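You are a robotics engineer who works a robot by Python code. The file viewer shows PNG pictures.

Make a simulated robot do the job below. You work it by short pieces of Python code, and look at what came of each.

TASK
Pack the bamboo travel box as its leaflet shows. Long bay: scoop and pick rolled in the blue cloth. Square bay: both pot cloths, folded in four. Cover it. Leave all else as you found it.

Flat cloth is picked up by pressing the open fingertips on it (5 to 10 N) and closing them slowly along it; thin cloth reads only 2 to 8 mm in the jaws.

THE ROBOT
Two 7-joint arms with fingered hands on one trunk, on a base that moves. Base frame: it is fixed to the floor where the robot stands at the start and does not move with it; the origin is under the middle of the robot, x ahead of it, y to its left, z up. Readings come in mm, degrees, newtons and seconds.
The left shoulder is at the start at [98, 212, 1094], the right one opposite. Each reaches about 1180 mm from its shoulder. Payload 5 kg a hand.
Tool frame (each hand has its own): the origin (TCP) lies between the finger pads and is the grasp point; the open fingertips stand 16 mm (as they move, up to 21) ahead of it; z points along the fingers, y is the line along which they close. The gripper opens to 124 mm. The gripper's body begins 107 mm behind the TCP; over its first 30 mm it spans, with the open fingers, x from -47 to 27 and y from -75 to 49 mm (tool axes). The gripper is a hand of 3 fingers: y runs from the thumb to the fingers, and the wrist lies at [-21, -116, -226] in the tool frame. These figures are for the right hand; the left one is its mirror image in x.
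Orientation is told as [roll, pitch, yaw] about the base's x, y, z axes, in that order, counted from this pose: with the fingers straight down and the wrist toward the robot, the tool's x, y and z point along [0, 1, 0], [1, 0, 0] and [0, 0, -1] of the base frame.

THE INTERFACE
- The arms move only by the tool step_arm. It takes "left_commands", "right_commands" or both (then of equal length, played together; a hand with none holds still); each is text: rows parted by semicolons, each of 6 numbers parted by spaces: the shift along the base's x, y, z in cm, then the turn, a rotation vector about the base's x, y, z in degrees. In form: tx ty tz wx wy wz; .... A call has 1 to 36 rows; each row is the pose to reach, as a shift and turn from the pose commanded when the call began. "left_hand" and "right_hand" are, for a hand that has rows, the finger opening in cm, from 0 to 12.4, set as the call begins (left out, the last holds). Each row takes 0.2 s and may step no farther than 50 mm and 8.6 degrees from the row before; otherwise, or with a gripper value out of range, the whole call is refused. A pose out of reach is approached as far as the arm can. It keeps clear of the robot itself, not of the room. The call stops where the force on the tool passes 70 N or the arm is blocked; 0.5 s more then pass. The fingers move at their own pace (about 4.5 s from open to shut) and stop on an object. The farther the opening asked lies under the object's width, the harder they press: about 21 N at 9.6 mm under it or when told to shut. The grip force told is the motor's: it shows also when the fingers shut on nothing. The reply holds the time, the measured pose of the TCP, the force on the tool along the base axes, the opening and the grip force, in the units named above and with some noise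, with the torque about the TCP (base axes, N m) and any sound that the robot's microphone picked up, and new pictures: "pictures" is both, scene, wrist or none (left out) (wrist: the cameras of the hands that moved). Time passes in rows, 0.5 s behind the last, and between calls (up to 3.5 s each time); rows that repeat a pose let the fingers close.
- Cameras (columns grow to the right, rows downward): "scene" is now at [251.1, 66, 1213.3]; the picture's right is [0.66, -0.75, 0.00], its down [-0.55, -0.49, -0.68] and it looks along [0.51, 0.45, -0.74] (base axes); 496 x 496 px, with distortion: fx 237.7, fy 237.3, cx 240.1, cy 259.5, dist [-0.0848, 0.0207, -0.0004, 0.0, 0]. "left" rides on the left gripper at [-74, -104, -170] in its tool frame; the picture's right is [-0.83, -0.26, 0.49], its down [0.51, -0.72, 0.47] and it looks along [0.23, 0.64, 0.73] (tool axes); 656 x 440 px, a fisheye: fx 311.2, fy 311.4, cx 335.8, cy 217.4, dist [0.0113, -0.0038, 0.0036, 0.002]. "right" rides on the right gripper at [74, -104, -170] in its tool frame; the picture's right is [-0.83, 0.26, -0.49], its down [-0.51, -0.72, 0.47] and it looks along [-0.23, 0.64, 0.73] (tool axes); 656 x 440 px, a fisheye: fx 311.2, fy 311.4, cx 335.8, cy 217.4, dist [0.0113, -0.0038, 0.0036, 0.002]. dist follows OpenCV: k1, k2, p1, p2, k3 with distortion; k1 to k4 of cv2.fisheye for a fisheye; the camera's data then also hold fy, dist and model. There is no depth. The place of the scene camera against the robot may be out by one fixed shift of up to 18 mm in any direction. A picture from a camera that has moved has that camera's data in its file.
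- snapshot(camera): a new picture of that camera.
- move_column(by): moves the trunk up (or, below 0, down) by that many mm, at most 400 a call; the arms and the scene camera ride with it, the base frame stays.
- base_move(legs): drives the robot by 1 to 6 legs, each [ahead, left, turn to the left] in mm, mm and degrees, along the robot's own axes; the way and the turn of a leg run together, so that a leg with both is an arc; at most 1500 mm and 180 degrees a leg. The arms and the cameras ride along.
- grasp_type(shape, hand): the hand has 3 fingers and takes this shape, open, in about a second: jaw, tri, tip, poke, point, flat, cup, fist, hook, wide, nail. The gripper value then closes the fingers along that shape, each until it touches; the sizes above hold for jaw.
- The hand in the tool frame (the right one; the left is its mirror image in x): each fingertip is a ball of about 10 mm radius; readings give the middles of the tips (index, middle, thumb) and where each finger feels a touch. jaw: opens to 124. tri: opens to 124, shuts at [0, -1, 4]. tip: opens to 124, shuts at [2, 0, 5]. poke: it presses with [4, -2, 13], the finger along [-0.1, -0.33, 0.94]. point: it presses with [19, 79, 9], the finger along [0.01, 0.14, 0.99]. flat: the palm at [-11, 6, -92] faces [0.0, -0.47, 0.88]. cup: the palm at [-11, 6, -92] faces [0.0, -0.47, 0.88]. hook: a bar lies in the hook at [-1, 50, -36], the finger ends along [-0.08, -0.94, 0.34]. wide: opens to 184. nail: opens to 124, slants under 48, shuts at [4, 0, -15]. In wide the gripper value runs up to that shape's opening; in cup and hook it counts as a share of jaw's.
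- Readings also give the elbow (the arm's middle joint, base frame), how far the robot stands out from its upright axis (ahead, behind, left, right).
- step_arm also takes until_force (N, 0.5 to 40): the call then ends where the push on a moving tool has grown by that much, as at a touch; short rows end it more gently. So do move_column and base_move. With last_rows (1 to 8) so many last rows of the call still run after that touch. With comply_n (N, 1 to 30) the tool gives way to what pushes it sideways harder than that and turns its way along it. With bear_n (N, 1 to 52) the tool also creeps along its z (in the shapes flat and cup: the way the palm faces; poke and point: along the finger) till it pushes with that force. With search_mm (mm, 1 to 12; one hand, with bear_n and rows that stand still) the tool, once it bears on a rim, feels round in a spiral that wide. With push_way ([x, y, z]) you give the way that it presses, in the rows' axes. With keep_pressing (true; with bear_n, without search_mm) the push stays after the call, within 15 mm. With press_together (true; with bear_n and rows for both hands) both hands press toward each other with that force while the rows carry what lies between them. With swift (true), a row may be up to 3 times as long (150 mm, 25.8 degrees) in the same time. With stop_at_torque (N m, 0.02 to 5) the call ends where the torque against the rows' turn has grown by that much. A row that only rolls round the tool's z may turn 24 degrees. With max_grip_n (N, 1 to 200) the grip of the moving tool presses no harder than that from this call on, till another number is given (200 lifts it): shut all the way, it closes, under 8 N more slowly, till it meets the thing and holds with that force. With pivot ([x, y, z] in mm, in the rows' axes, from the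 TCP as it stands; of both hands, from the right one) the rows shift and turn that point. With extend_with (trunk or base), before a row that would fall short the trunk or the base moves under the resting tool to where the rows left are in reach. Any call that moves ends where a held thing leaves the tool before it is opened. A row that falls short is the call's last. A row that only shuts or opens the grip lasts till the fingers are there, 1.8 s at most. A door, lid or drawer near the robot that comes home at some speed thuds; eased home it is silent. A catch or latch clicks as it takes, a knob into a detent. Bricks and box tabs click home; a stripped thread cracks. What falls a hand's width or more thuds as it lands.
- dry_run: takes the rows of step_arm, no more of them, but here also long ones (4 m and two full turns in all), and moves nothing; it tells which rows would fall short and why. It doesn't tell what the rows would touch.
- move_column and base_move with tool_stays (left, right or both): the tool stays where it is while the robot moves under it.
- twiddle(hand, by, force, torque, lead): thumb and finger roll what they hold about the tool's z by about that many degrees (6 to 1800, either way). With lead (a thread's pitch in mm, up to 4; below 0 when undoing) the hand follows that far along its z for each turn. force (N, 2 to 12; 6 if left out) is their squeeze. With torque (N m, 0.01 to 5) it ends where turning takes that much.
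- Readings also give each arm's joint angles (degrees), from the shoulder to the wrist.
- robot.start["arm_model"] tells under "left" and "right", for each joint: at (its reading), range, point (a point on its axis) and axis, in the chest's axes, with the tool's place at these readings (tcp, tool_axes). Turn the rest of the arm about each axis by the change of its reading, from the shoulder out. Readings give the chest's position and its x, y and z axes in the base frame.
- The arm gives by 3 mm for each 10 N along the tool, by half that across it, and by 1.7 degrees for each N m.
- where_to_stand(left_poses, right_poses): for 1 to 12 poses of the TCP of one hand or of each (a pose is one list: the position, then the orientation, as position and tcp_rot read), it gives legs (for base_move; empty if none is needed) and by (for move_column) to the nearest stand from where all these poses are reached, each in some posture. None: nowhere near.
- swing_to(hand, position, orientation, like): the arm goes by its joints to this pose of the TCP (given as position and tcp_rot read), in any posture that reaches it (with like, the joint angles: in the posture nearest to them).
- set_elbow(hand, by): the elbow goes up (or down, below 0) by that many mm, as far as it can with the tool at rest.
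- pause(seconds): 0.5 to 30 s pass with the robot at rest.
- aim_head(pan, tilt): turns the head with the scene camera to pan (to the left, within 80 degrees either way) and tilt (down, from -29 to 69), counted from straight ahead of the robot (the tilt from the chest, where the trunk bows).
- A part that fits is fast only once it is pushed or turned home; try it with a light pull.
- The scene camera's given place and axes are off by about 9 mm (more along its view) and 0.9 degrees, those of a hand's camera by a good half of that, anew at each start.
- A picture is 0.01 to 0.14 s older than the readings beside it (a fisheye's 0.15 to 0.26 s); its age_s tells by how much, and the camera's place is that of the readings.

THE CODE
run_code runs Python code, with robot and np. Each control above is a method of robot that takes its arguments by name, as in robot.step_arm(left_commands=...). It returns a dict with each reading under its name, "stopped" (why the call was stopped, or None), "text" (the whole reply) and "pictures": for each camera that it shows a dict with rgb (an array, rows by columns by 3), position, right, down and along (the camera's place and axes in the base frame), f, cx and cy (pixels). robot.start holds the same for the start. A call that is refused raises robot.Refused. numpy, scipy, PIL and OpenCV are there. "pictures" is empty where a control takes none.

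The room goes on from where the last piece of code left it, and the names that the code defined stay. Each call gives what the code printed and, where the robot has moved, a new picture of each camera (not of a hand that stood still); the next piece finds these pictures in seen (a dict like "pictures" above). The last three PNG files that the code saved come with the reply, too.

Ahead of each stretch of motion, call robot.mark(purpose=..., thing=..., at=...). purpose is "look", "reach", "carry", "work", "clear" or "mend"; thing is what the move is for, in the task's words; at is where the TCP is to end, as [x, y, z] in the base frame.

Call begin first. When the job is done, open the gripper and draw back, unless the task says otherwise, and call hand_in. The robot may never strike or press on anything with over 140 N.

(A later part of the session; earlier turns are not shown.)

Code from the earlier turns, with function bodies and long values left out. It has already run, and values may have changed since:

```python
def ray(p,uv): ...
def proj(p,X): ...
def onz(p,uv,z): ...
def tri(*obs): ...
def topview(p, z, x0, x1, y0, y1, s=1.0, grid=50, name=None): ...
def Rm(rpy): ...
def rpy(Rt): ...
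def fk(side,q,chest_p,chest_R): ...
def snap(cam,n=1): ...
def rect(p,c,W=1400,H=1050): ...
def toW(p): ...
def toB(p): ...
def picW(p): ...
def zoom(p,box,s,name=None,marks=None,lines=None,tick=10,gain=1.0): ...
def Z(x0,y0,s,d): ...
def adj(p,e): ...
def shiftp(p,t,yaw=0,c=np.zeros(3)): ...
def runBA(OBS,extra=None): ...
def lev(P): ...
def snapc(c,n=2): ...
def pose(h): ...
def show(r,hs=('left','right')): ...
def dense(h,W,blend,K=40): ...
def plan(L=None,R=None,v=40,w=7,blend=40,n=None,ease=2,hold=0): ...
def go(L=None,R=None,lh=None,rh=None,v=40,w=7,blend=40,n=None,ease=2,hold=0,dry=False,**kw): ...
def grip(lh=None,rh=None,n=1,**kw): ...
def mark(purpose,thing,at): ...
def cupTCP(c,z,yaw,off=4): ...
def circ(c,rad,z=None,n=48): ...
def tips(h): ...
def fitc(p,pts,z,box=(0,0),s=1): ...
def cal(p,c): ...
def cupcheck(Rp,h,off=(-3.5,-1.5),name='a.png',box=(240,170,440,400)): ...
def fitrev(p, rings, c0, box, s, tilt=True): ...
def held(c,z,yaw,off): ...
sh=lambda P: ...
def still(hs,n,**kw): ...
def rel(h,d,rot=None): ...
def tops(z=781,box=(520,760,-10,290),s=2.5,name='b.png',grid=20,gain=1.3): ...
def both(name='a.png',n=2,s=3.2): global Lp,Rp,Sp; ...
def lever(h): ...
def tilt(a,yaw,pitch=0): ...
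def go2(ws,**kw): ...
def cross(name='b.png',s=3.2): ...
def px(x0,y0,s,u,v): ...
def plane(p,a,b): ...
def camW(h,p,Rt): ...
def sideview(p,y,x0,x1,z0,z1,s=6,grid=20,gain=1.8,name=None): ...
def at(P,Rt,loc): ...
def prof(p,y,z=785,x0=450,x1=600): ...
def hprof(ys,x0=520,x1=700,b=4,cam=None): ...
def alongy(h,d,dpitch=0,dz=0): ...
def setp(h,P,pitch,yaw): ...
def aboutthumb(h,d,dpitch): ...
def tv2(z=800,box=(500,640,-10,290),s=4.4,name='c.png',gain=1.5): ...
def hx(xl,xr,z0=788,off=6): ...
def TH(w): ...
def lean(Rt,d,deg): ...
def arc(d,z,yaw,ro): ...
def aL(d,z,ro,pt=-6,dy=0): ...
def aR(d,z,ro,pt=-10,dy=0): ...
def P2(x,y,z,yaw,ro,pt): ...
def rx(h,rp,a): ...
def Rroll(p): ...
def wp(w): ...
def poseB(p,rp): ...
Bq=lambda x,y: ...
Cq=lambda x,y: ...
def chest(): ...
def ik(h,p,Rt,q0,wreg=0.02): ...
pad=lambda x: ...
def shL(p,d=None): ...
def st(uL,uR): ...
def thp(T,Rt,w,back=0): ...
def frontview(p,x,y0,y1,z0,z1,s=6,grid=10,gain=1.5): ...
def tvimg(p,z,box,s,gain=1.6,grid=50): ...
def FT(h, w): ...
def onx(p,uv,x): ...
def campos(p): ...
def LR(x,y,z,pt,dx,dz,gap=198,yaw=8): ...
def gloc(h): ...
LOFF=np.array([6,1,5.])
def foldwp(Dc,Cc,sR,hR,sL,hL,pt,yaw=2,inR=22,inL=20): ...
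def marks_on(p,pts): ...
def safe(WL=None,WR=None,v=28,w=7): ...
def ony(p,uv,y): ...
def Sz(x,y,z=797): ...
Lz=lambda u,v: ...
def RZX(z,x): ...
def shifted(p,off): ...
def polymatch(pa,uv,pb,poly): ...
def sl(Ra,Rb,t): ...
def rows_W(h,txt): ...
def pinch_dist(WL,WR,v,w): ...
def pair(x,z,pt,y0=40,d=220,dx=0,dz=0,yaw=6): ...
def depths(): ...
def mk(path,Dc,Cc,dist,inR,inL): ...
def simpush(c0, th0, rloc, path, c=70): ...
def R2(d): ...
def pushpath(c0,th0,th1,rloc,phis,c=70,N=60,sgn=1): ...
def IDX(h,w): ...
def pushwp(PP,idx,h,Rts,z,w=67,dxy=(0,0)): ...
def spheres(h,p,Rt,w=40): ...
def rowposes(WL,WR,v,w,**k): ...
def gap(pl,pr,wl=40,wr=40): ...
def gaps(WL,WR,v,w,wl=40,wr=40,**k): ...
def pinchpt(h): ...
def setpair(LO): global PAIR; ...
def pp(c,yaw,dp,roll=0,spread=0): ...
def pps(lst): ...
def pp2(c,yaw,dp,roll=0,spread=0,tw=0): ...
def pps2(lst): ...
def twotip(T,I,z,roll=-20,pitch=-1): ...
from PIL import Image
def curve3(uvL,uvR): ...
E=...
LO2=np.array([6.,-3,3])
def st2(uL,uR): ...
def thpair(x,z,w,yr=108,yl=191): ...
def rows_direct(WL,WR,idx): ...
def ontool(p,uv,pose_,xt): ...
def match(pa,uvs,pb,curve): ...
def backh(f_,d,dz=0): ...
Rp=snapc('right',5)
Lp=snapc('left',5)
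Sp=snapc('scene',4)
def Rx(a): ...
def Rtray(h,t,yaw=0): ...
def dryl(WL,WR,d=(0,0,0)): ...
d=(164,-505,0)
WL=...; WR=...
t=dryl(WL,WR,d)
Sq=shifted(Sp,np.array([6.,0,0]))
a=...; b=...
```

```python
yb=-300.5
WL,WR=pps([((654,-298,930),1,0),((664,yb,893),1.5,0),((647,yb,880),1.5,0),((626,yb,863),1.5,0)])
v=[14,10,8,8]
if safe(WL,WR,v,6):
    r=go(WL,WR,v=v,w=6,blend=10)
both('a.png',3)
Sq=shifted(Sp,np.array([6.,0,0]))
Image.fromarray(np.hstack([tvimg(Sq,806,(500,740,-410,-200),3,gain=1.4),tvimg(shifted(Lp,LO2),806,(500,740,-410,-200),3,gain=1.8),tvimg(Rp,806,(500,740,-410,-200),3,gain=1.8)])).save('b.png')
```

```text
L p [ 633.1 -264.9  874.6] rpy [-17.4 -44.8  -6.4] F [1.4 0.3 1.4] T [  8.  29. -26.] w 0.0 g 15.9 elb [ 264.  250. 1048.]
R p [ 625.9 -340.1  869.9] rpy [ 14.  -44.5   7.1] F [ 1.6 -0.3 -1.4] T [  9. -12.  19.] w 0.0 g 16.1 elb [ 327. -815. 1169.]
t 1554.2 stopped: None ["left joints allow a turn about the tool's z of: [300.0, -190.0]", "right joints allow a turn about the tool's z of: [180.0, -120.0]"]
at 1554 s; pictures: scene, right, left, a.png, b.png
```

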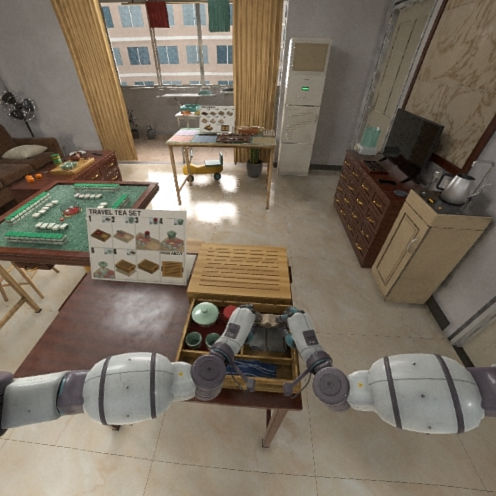

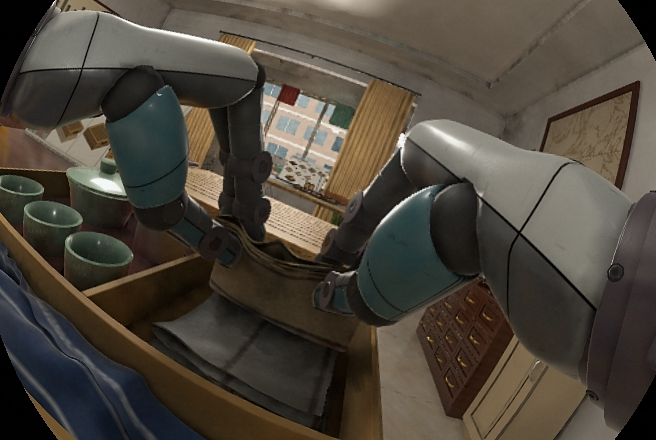

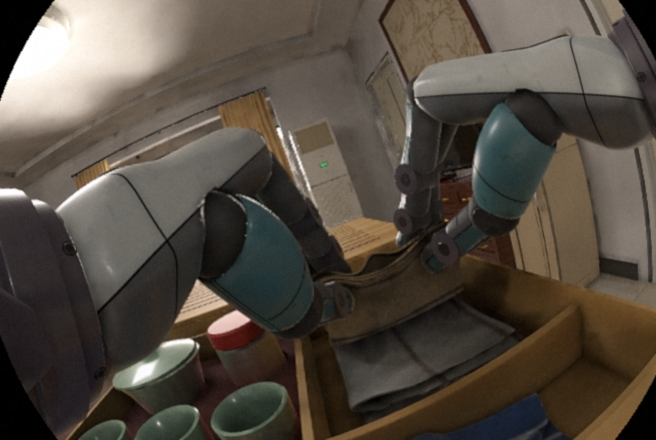

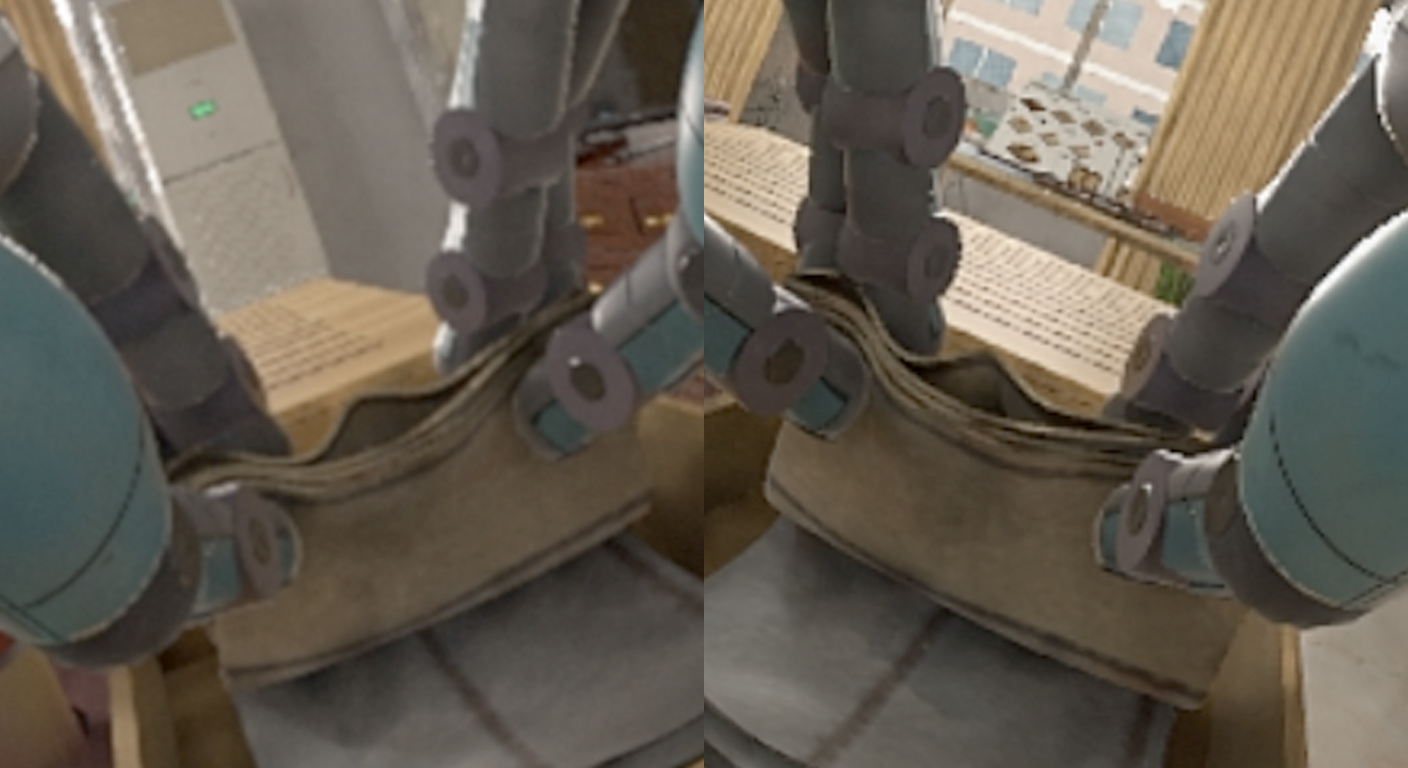

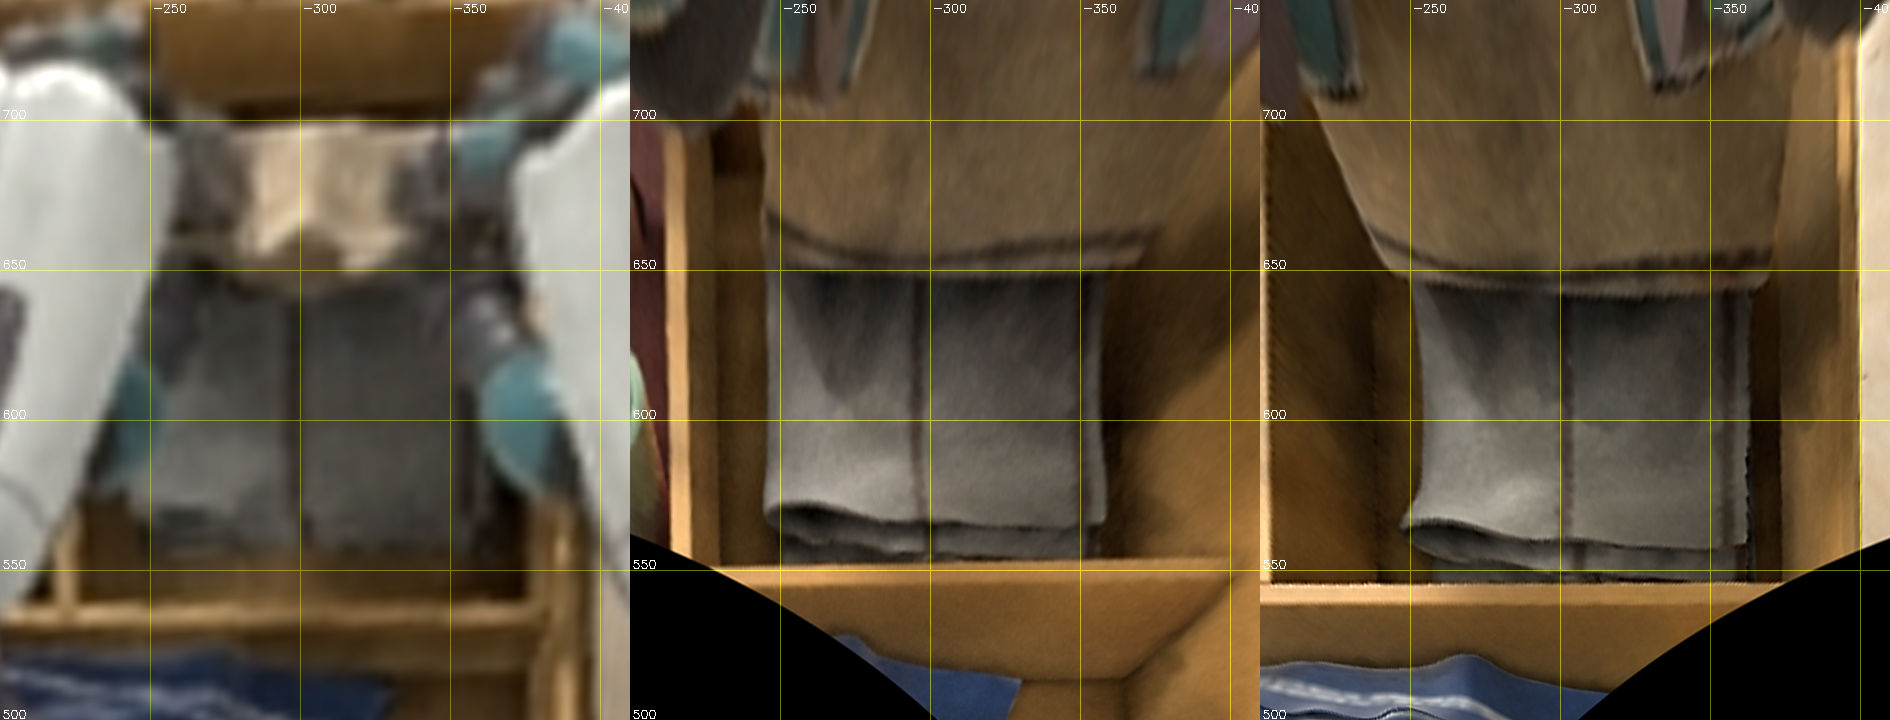

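```python
WL,WR=pps([((612,yb,851),1.5,0),((604,yb,839),1.5,0)])
if safe(WL,WR,7,6):
    r=go(WL,WR,v=7,w=6,blend=10)
print(tips('left').round(),tips('right').round())
both('a.png',3)
Sq=shifted(Sp,np.array([6.,0,0]))
Image.fromarray(np.hstack([tvimg(Sq,812,(500,740,-410,-200),3,gain=1.4)])).save('b.png')
```

```text
L p [ 611.3 -264.3  850.8] rpy [-17.4 -44.8  -6.4] F [1.2 0.2 1.3] T [  8.  28. -23.] w 0.0 g 16.1 elb [ 251.  250. 1039.]
R p [ 605.1 -340.2  844.7] rpy [ 14.1 -44.5   7.1] F [ 1.3 -0.1 -1.2] T [  6. -10.  16.] w 0.0 g 15.9 elb [ 320. -811. 1156.]
t 1555.9 stopped: None ["left joints allow a turn about the tool's z of: [130.0, -190.0]", "right joints allow a turn about the tool's z of: [190.0, -130.0]"]
[[ 615. -273.  851.]
 [ 620. -251.  845.]
 [ 601. -265.  837.]] [[ 611. -328.  847.]
 [ 617. -352.  844.]
 [ 598. -339.  832.]]
at 1556 s; pictures: scene, right, left, a.png, b.png
```

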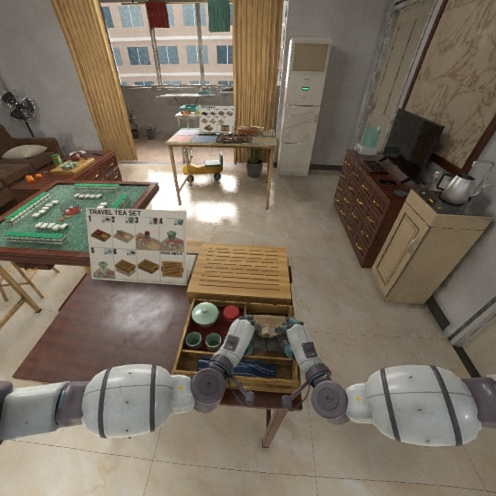

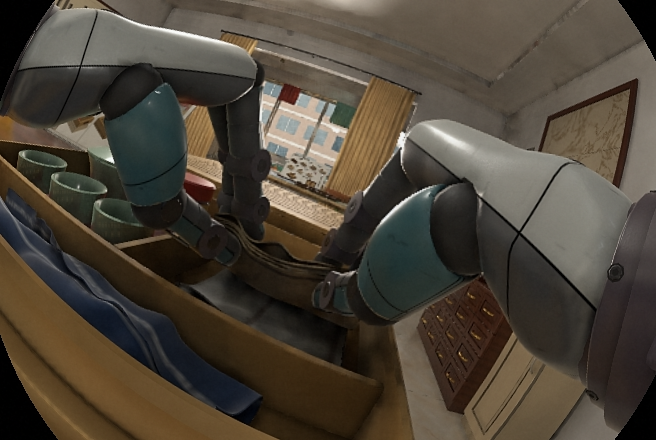

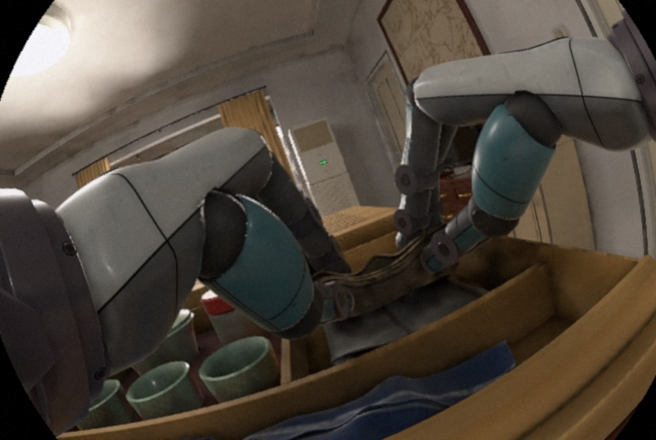

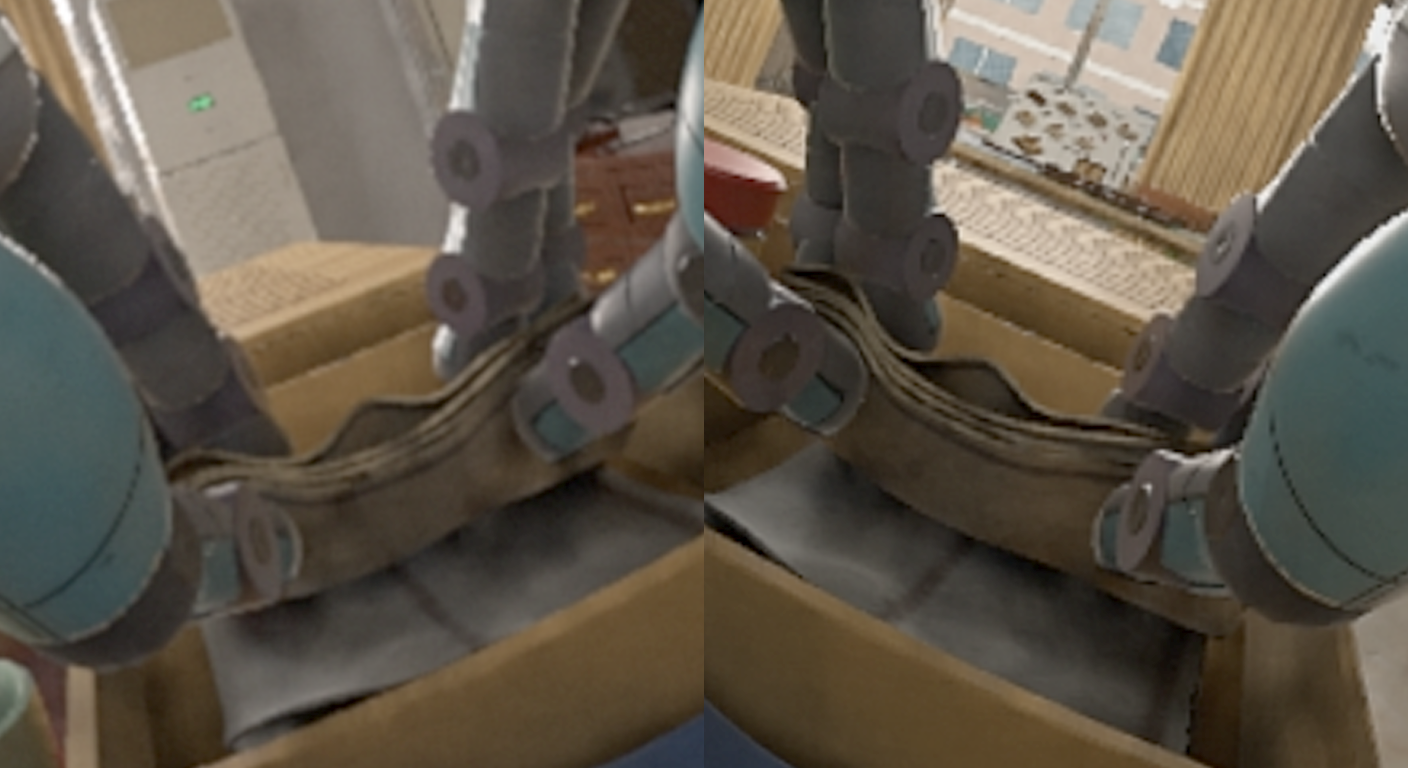

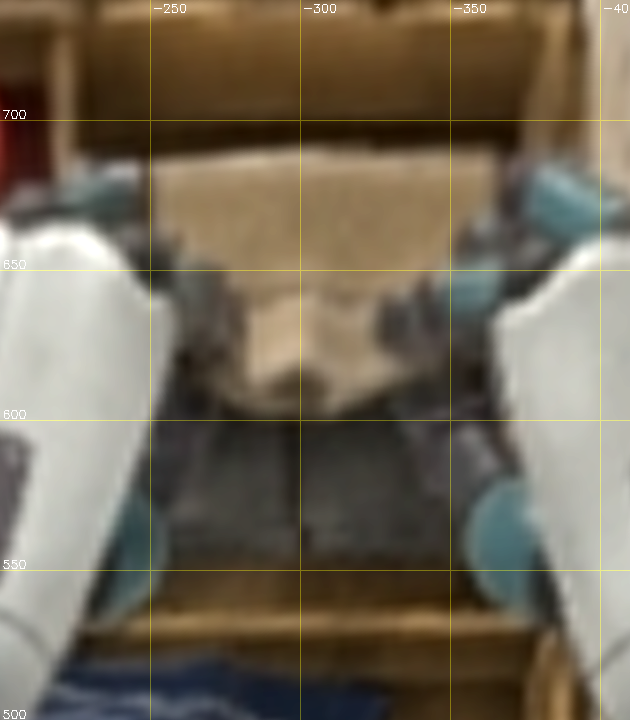

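```python
pl,Rl_=pose('left'); pr,Rr_=pose('right')
mark('clear','beige pot cloth',[600,-420,950])
r=go([(pl+[3,0,5],Rl_)],[(pr+[3,0,5],Rr_)],lh=24,rh=24,n=3,hold=1)
WL=[(pl+[-35,0,23],Rl_),(pl+[-40,10,70],Rl_),[600,-170,965,-10,-25,5]]
WR=[(pr+[-35,0,23],Rr_),(pr+[-40,-10,70],Rr_),[600,-420,955,10,-25,-5]]
v=[10,22,30]
print(gaps(WL,WR,v,6,24,24)[::2])
if safe(WL,WR,v,6):
    r=go(WL,WR,v=v,w=6,blend=15)
both('a.png',3)
Sq=shifted(Sp,np.array([6.,0,0]))
Image.fromarray(np.hstack([tvimg(Sq,812,(500,740,-410,-200),3,gain=1.4),tvimg(shifted(Lp,LO2),812,(500,740,-410,-200),3,gain=1.8),tvimg(Rp,812,(500,740,-410,-200),3,gain=1.8)])).save('b.png')
```

```text
L p [ 614.1 -265.5  855.6] rpy [-17.4 -44.8  -6.4] F [1.2 0.4 1.4] T [  8.  28. -23.] w 25.3 g 0.0 elb [ 253.  250. 1040.]
R p [ 607.3 -340.1  849.5] rpy [ 14.1 -44.5   7.1] F [ 1.4 -0.7 -1.5] T [ 12. -14.  25.] w 24.1 g 0.0 elb [ 321. -812. 1158.]
t 1557.0 stopped: None ["left joints allow a turn about the tool's z of: [130.0, -190.0]", "right joints allow a turn about the tool's z of: [190.0, -120.0]"]
[(24, 0, 0), (24, 0, 0), (27, 0, 0), (46, 0, 0), (58, 0, 0), (75, 0, 0), (85, 0, 0)]
L p [ 600.1 -169.4  964.7] rpy [-10.1 -25.1   4.8] F [0.9 0.3 0.7] T [  0.  20. -11.] w 25.3 g 0.1 elb [ 277.  301. 1113.]
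R p [ 599.8 -419.7  955.1] rpy [ 10.3 -25.   -5. ] F [ 1.  -0.1 -0.6] T [0. 2. 6.] w 24.3 g 0.2 elb [ 299. -869. 1255.]
t 1560.0 stopped: None ["left joints allow a turn about the tool's z of: [100.0, -110.0]", "right joints allow a turn about the tool's z of: [80.0, -320.0]"]
at 1560 s; pictures: scene, right, left, a.png, b.png
```

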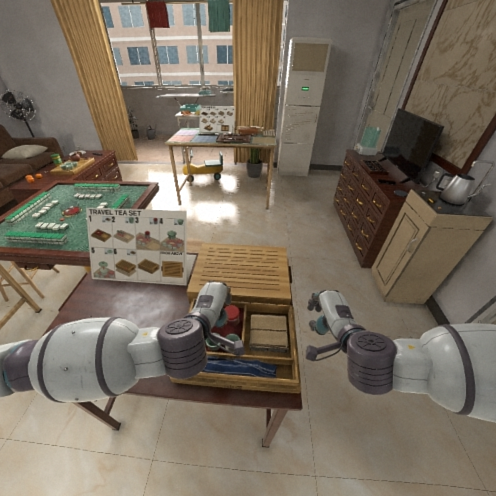

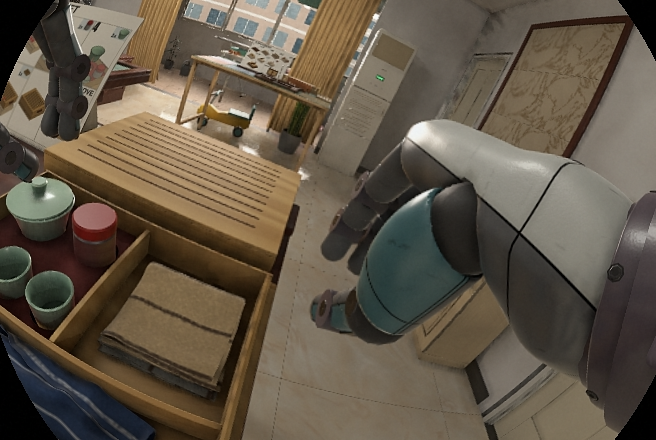

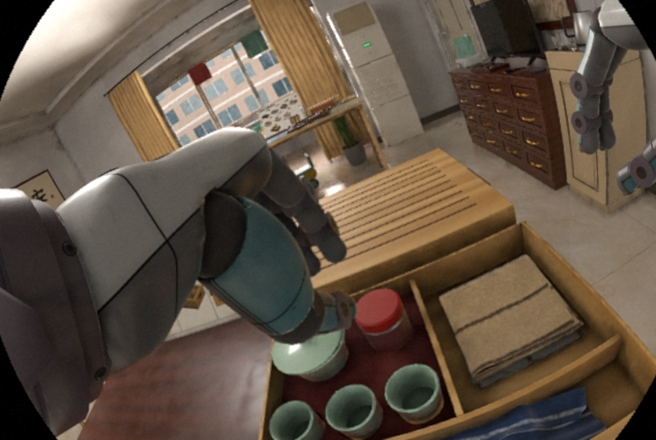

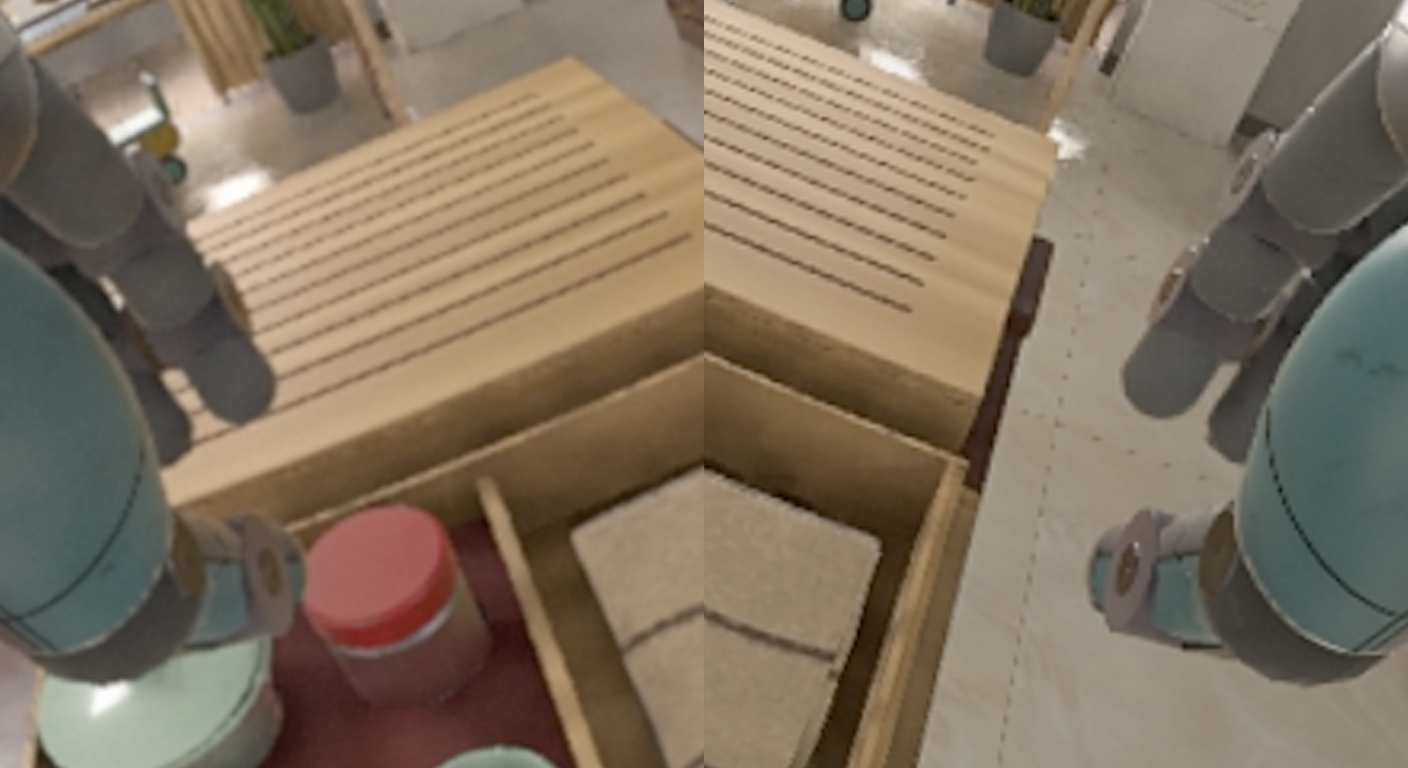

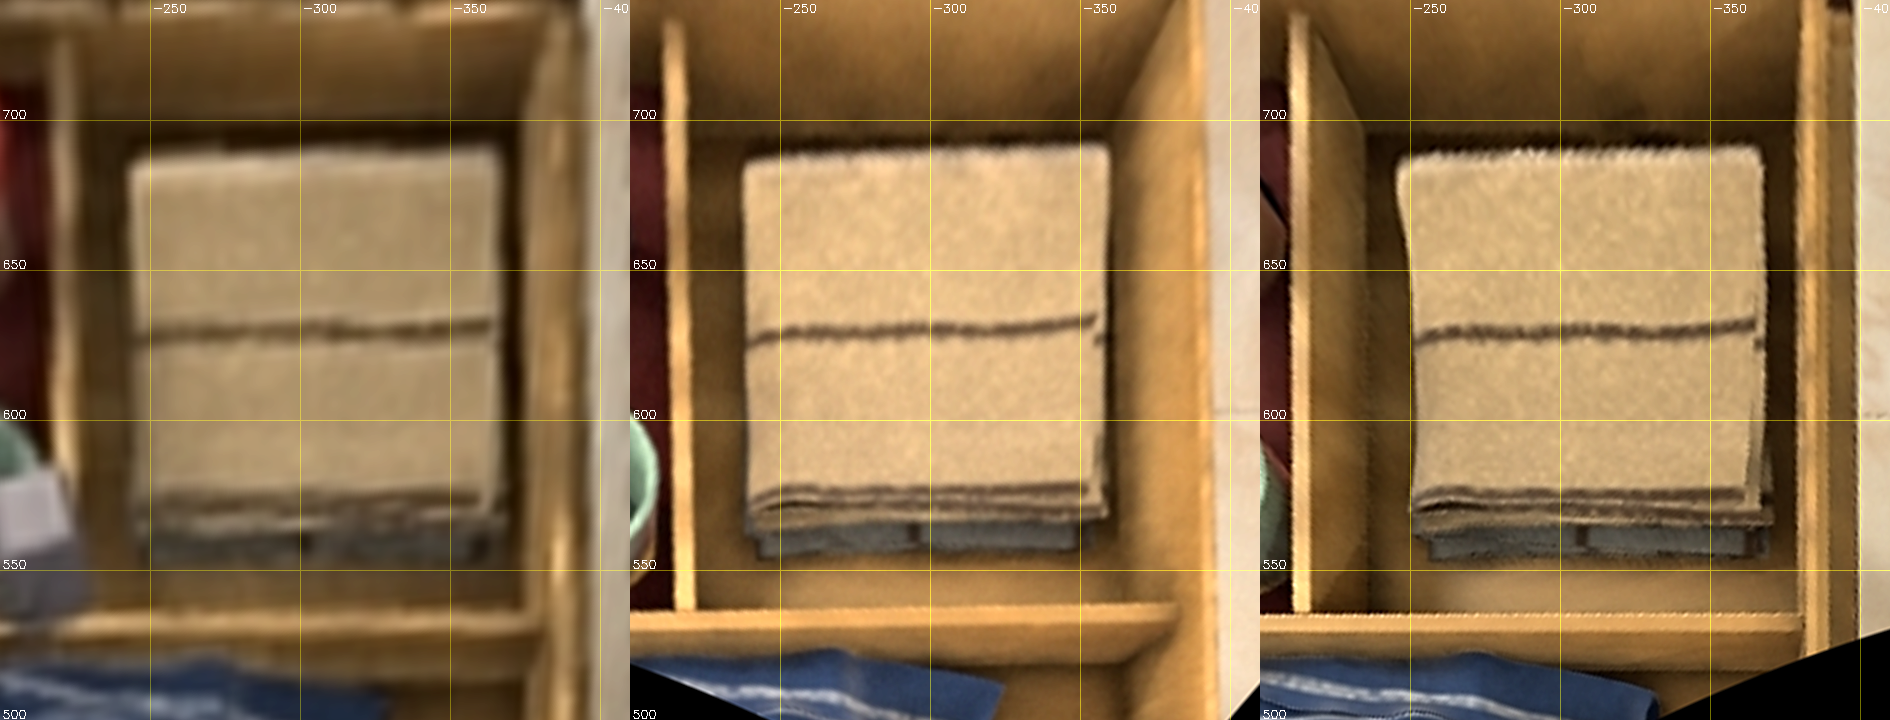

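```python
L1=snapc('left',8); R1=snapc('right',8); S1=snapc('scene',8)
zoom(R1,(200,150,320,310),8,name='a.png',gain=1.8,tick=10)
zoom(R1,(20,90,180,220),8,name='b.png',gain=1.5,tick=10)
zoom(L1,(400,135,560,265),8,name='c.png',gain=1.5,tick=10)
print(E)
```

```text
{'scene': array([ 7.5, -4.6, 18.7, -0.2,  0.8,  0.3]), 'left': array([ 0.2,  1.3, -1.5, -0.1,  0.2,  0.2]), 'right': array([ 3.6,  1.6,  0. ,  0.3,  0.2, -0.1])}
at 1560 s; pictures: a.png, b.png, c.png
```

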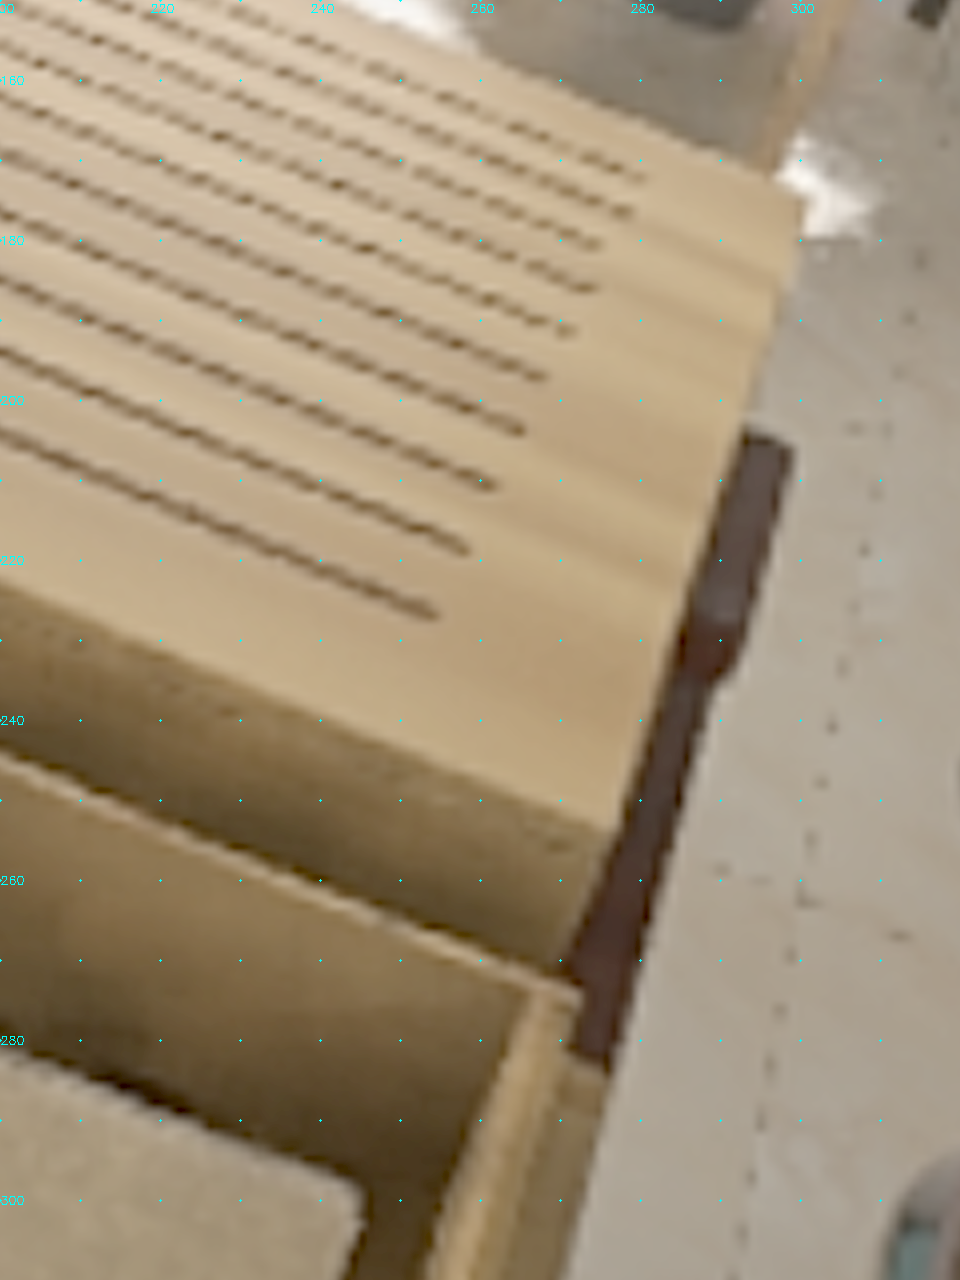

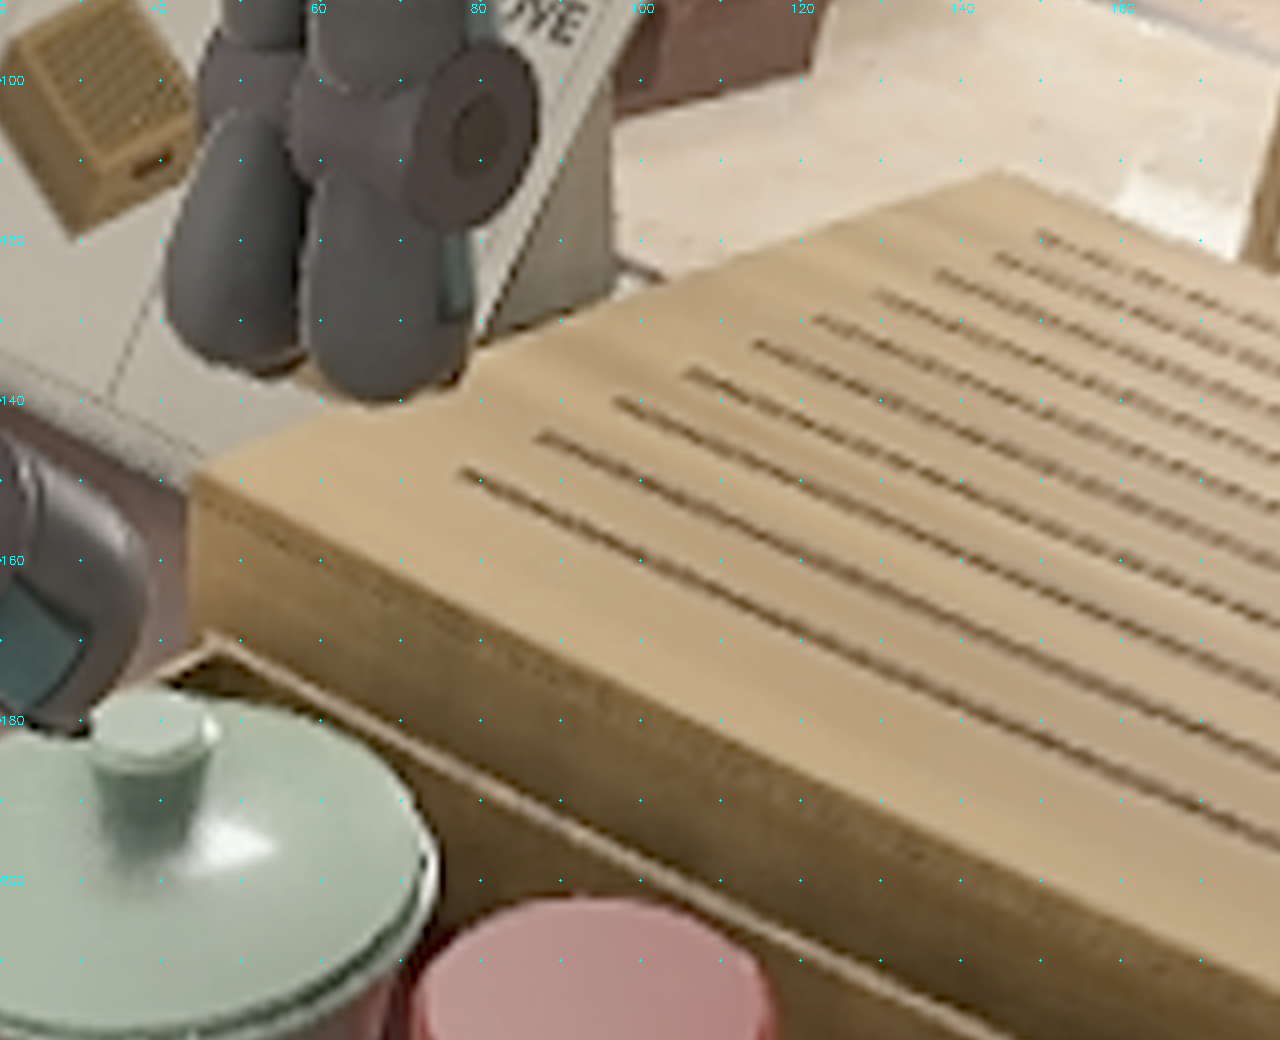

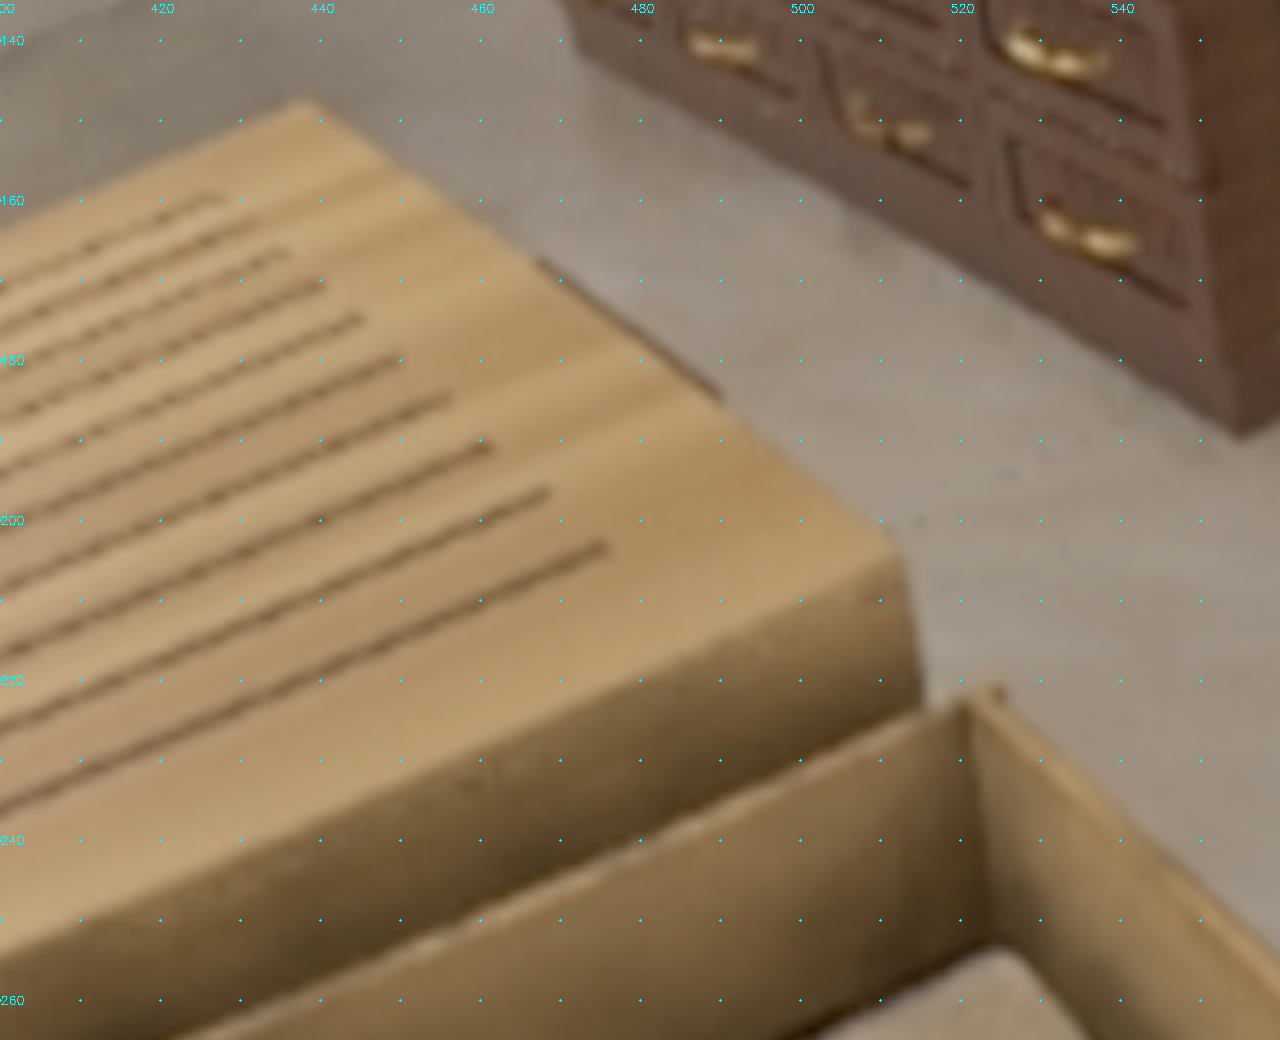

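```python
zoom(S1,(170,235,310,405),7,name='a.png',gain=1.3,tick=10)
for nm,a,b in [('NR',(512.7,203.3),(276.5,253.8)),('FR',(438,147),(300.7,174.8)),('slot0',(476,203),(254.5,227)),('slot2',(461.5,190.5),(262,211)),('slot4',(450,179.5),(268.3,197.3)),('hF',(467.5,167),(299.3,206)),('hN',(490.3,184),(293,229.5)),('lipFR',(524.5,220.2),(272.7,273.8))]:
    print(nm,tri((shifted(L1,LO2),a),(R1,b)),tri((shifted(L1,LOFF),a),(R1,b)))
zoom(R1,(0,300,290,440),5,name='b.png',gain=1.8,tick=10)
zoom(L1,(250,200,656,440),3.6,name='c.png',gain=1.5,tick=10)
```

```text
NR (array([ 761.8, -383.7,  838.7]), array([0.2, 0.2])) (array([ 752.7, -383.1,  844.2]), array([0.9, 0.9]))
FR (array([1086.8, -380.1,  832.5]), array([0.7, 0.7])) (array([1067.9, -379.7,  838.5]), array([1.6, 1.6]))
slot0 (array([ 799.4, -342.5,  839.7]), array([0.8, 0.8])) (array([ 788.9, -343.1,  845.4]), array([1.6, 1.6]))
slot2 (array([ 855.8, -341.4,  836.4]), array([1.1, 1.1])) (array([ 843.6, -342. ,  842.3]), array([1.9, 1.9]))
slot4 (array([ 906.1, -340.3,  837.4]), array([1.5, 1.5])) (array([ 892.3, -340.9,  843.3]), array([2.3, 2.3]))
hF (array([ 972.9, -399.1,  813.4]), array([1.2, 1.2])) (array([ 957.5, -398.1,  819.8]), array([2., 2.]))
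hN (array([ 870.8, -398.8,  817.8]), array([1.5, 1.5])) (array([ 858.4, -397.9,  824. ]), array([2.3, 2.3]))
lipFR (array([ 741.5, -388.1,  820.5]), array([0.9, 0.9])) (array([ 733. , -387.4,  826.5]), array([1.6, 1.6]))
at 1560 s; pictures: a.png, b.png, c.png
```

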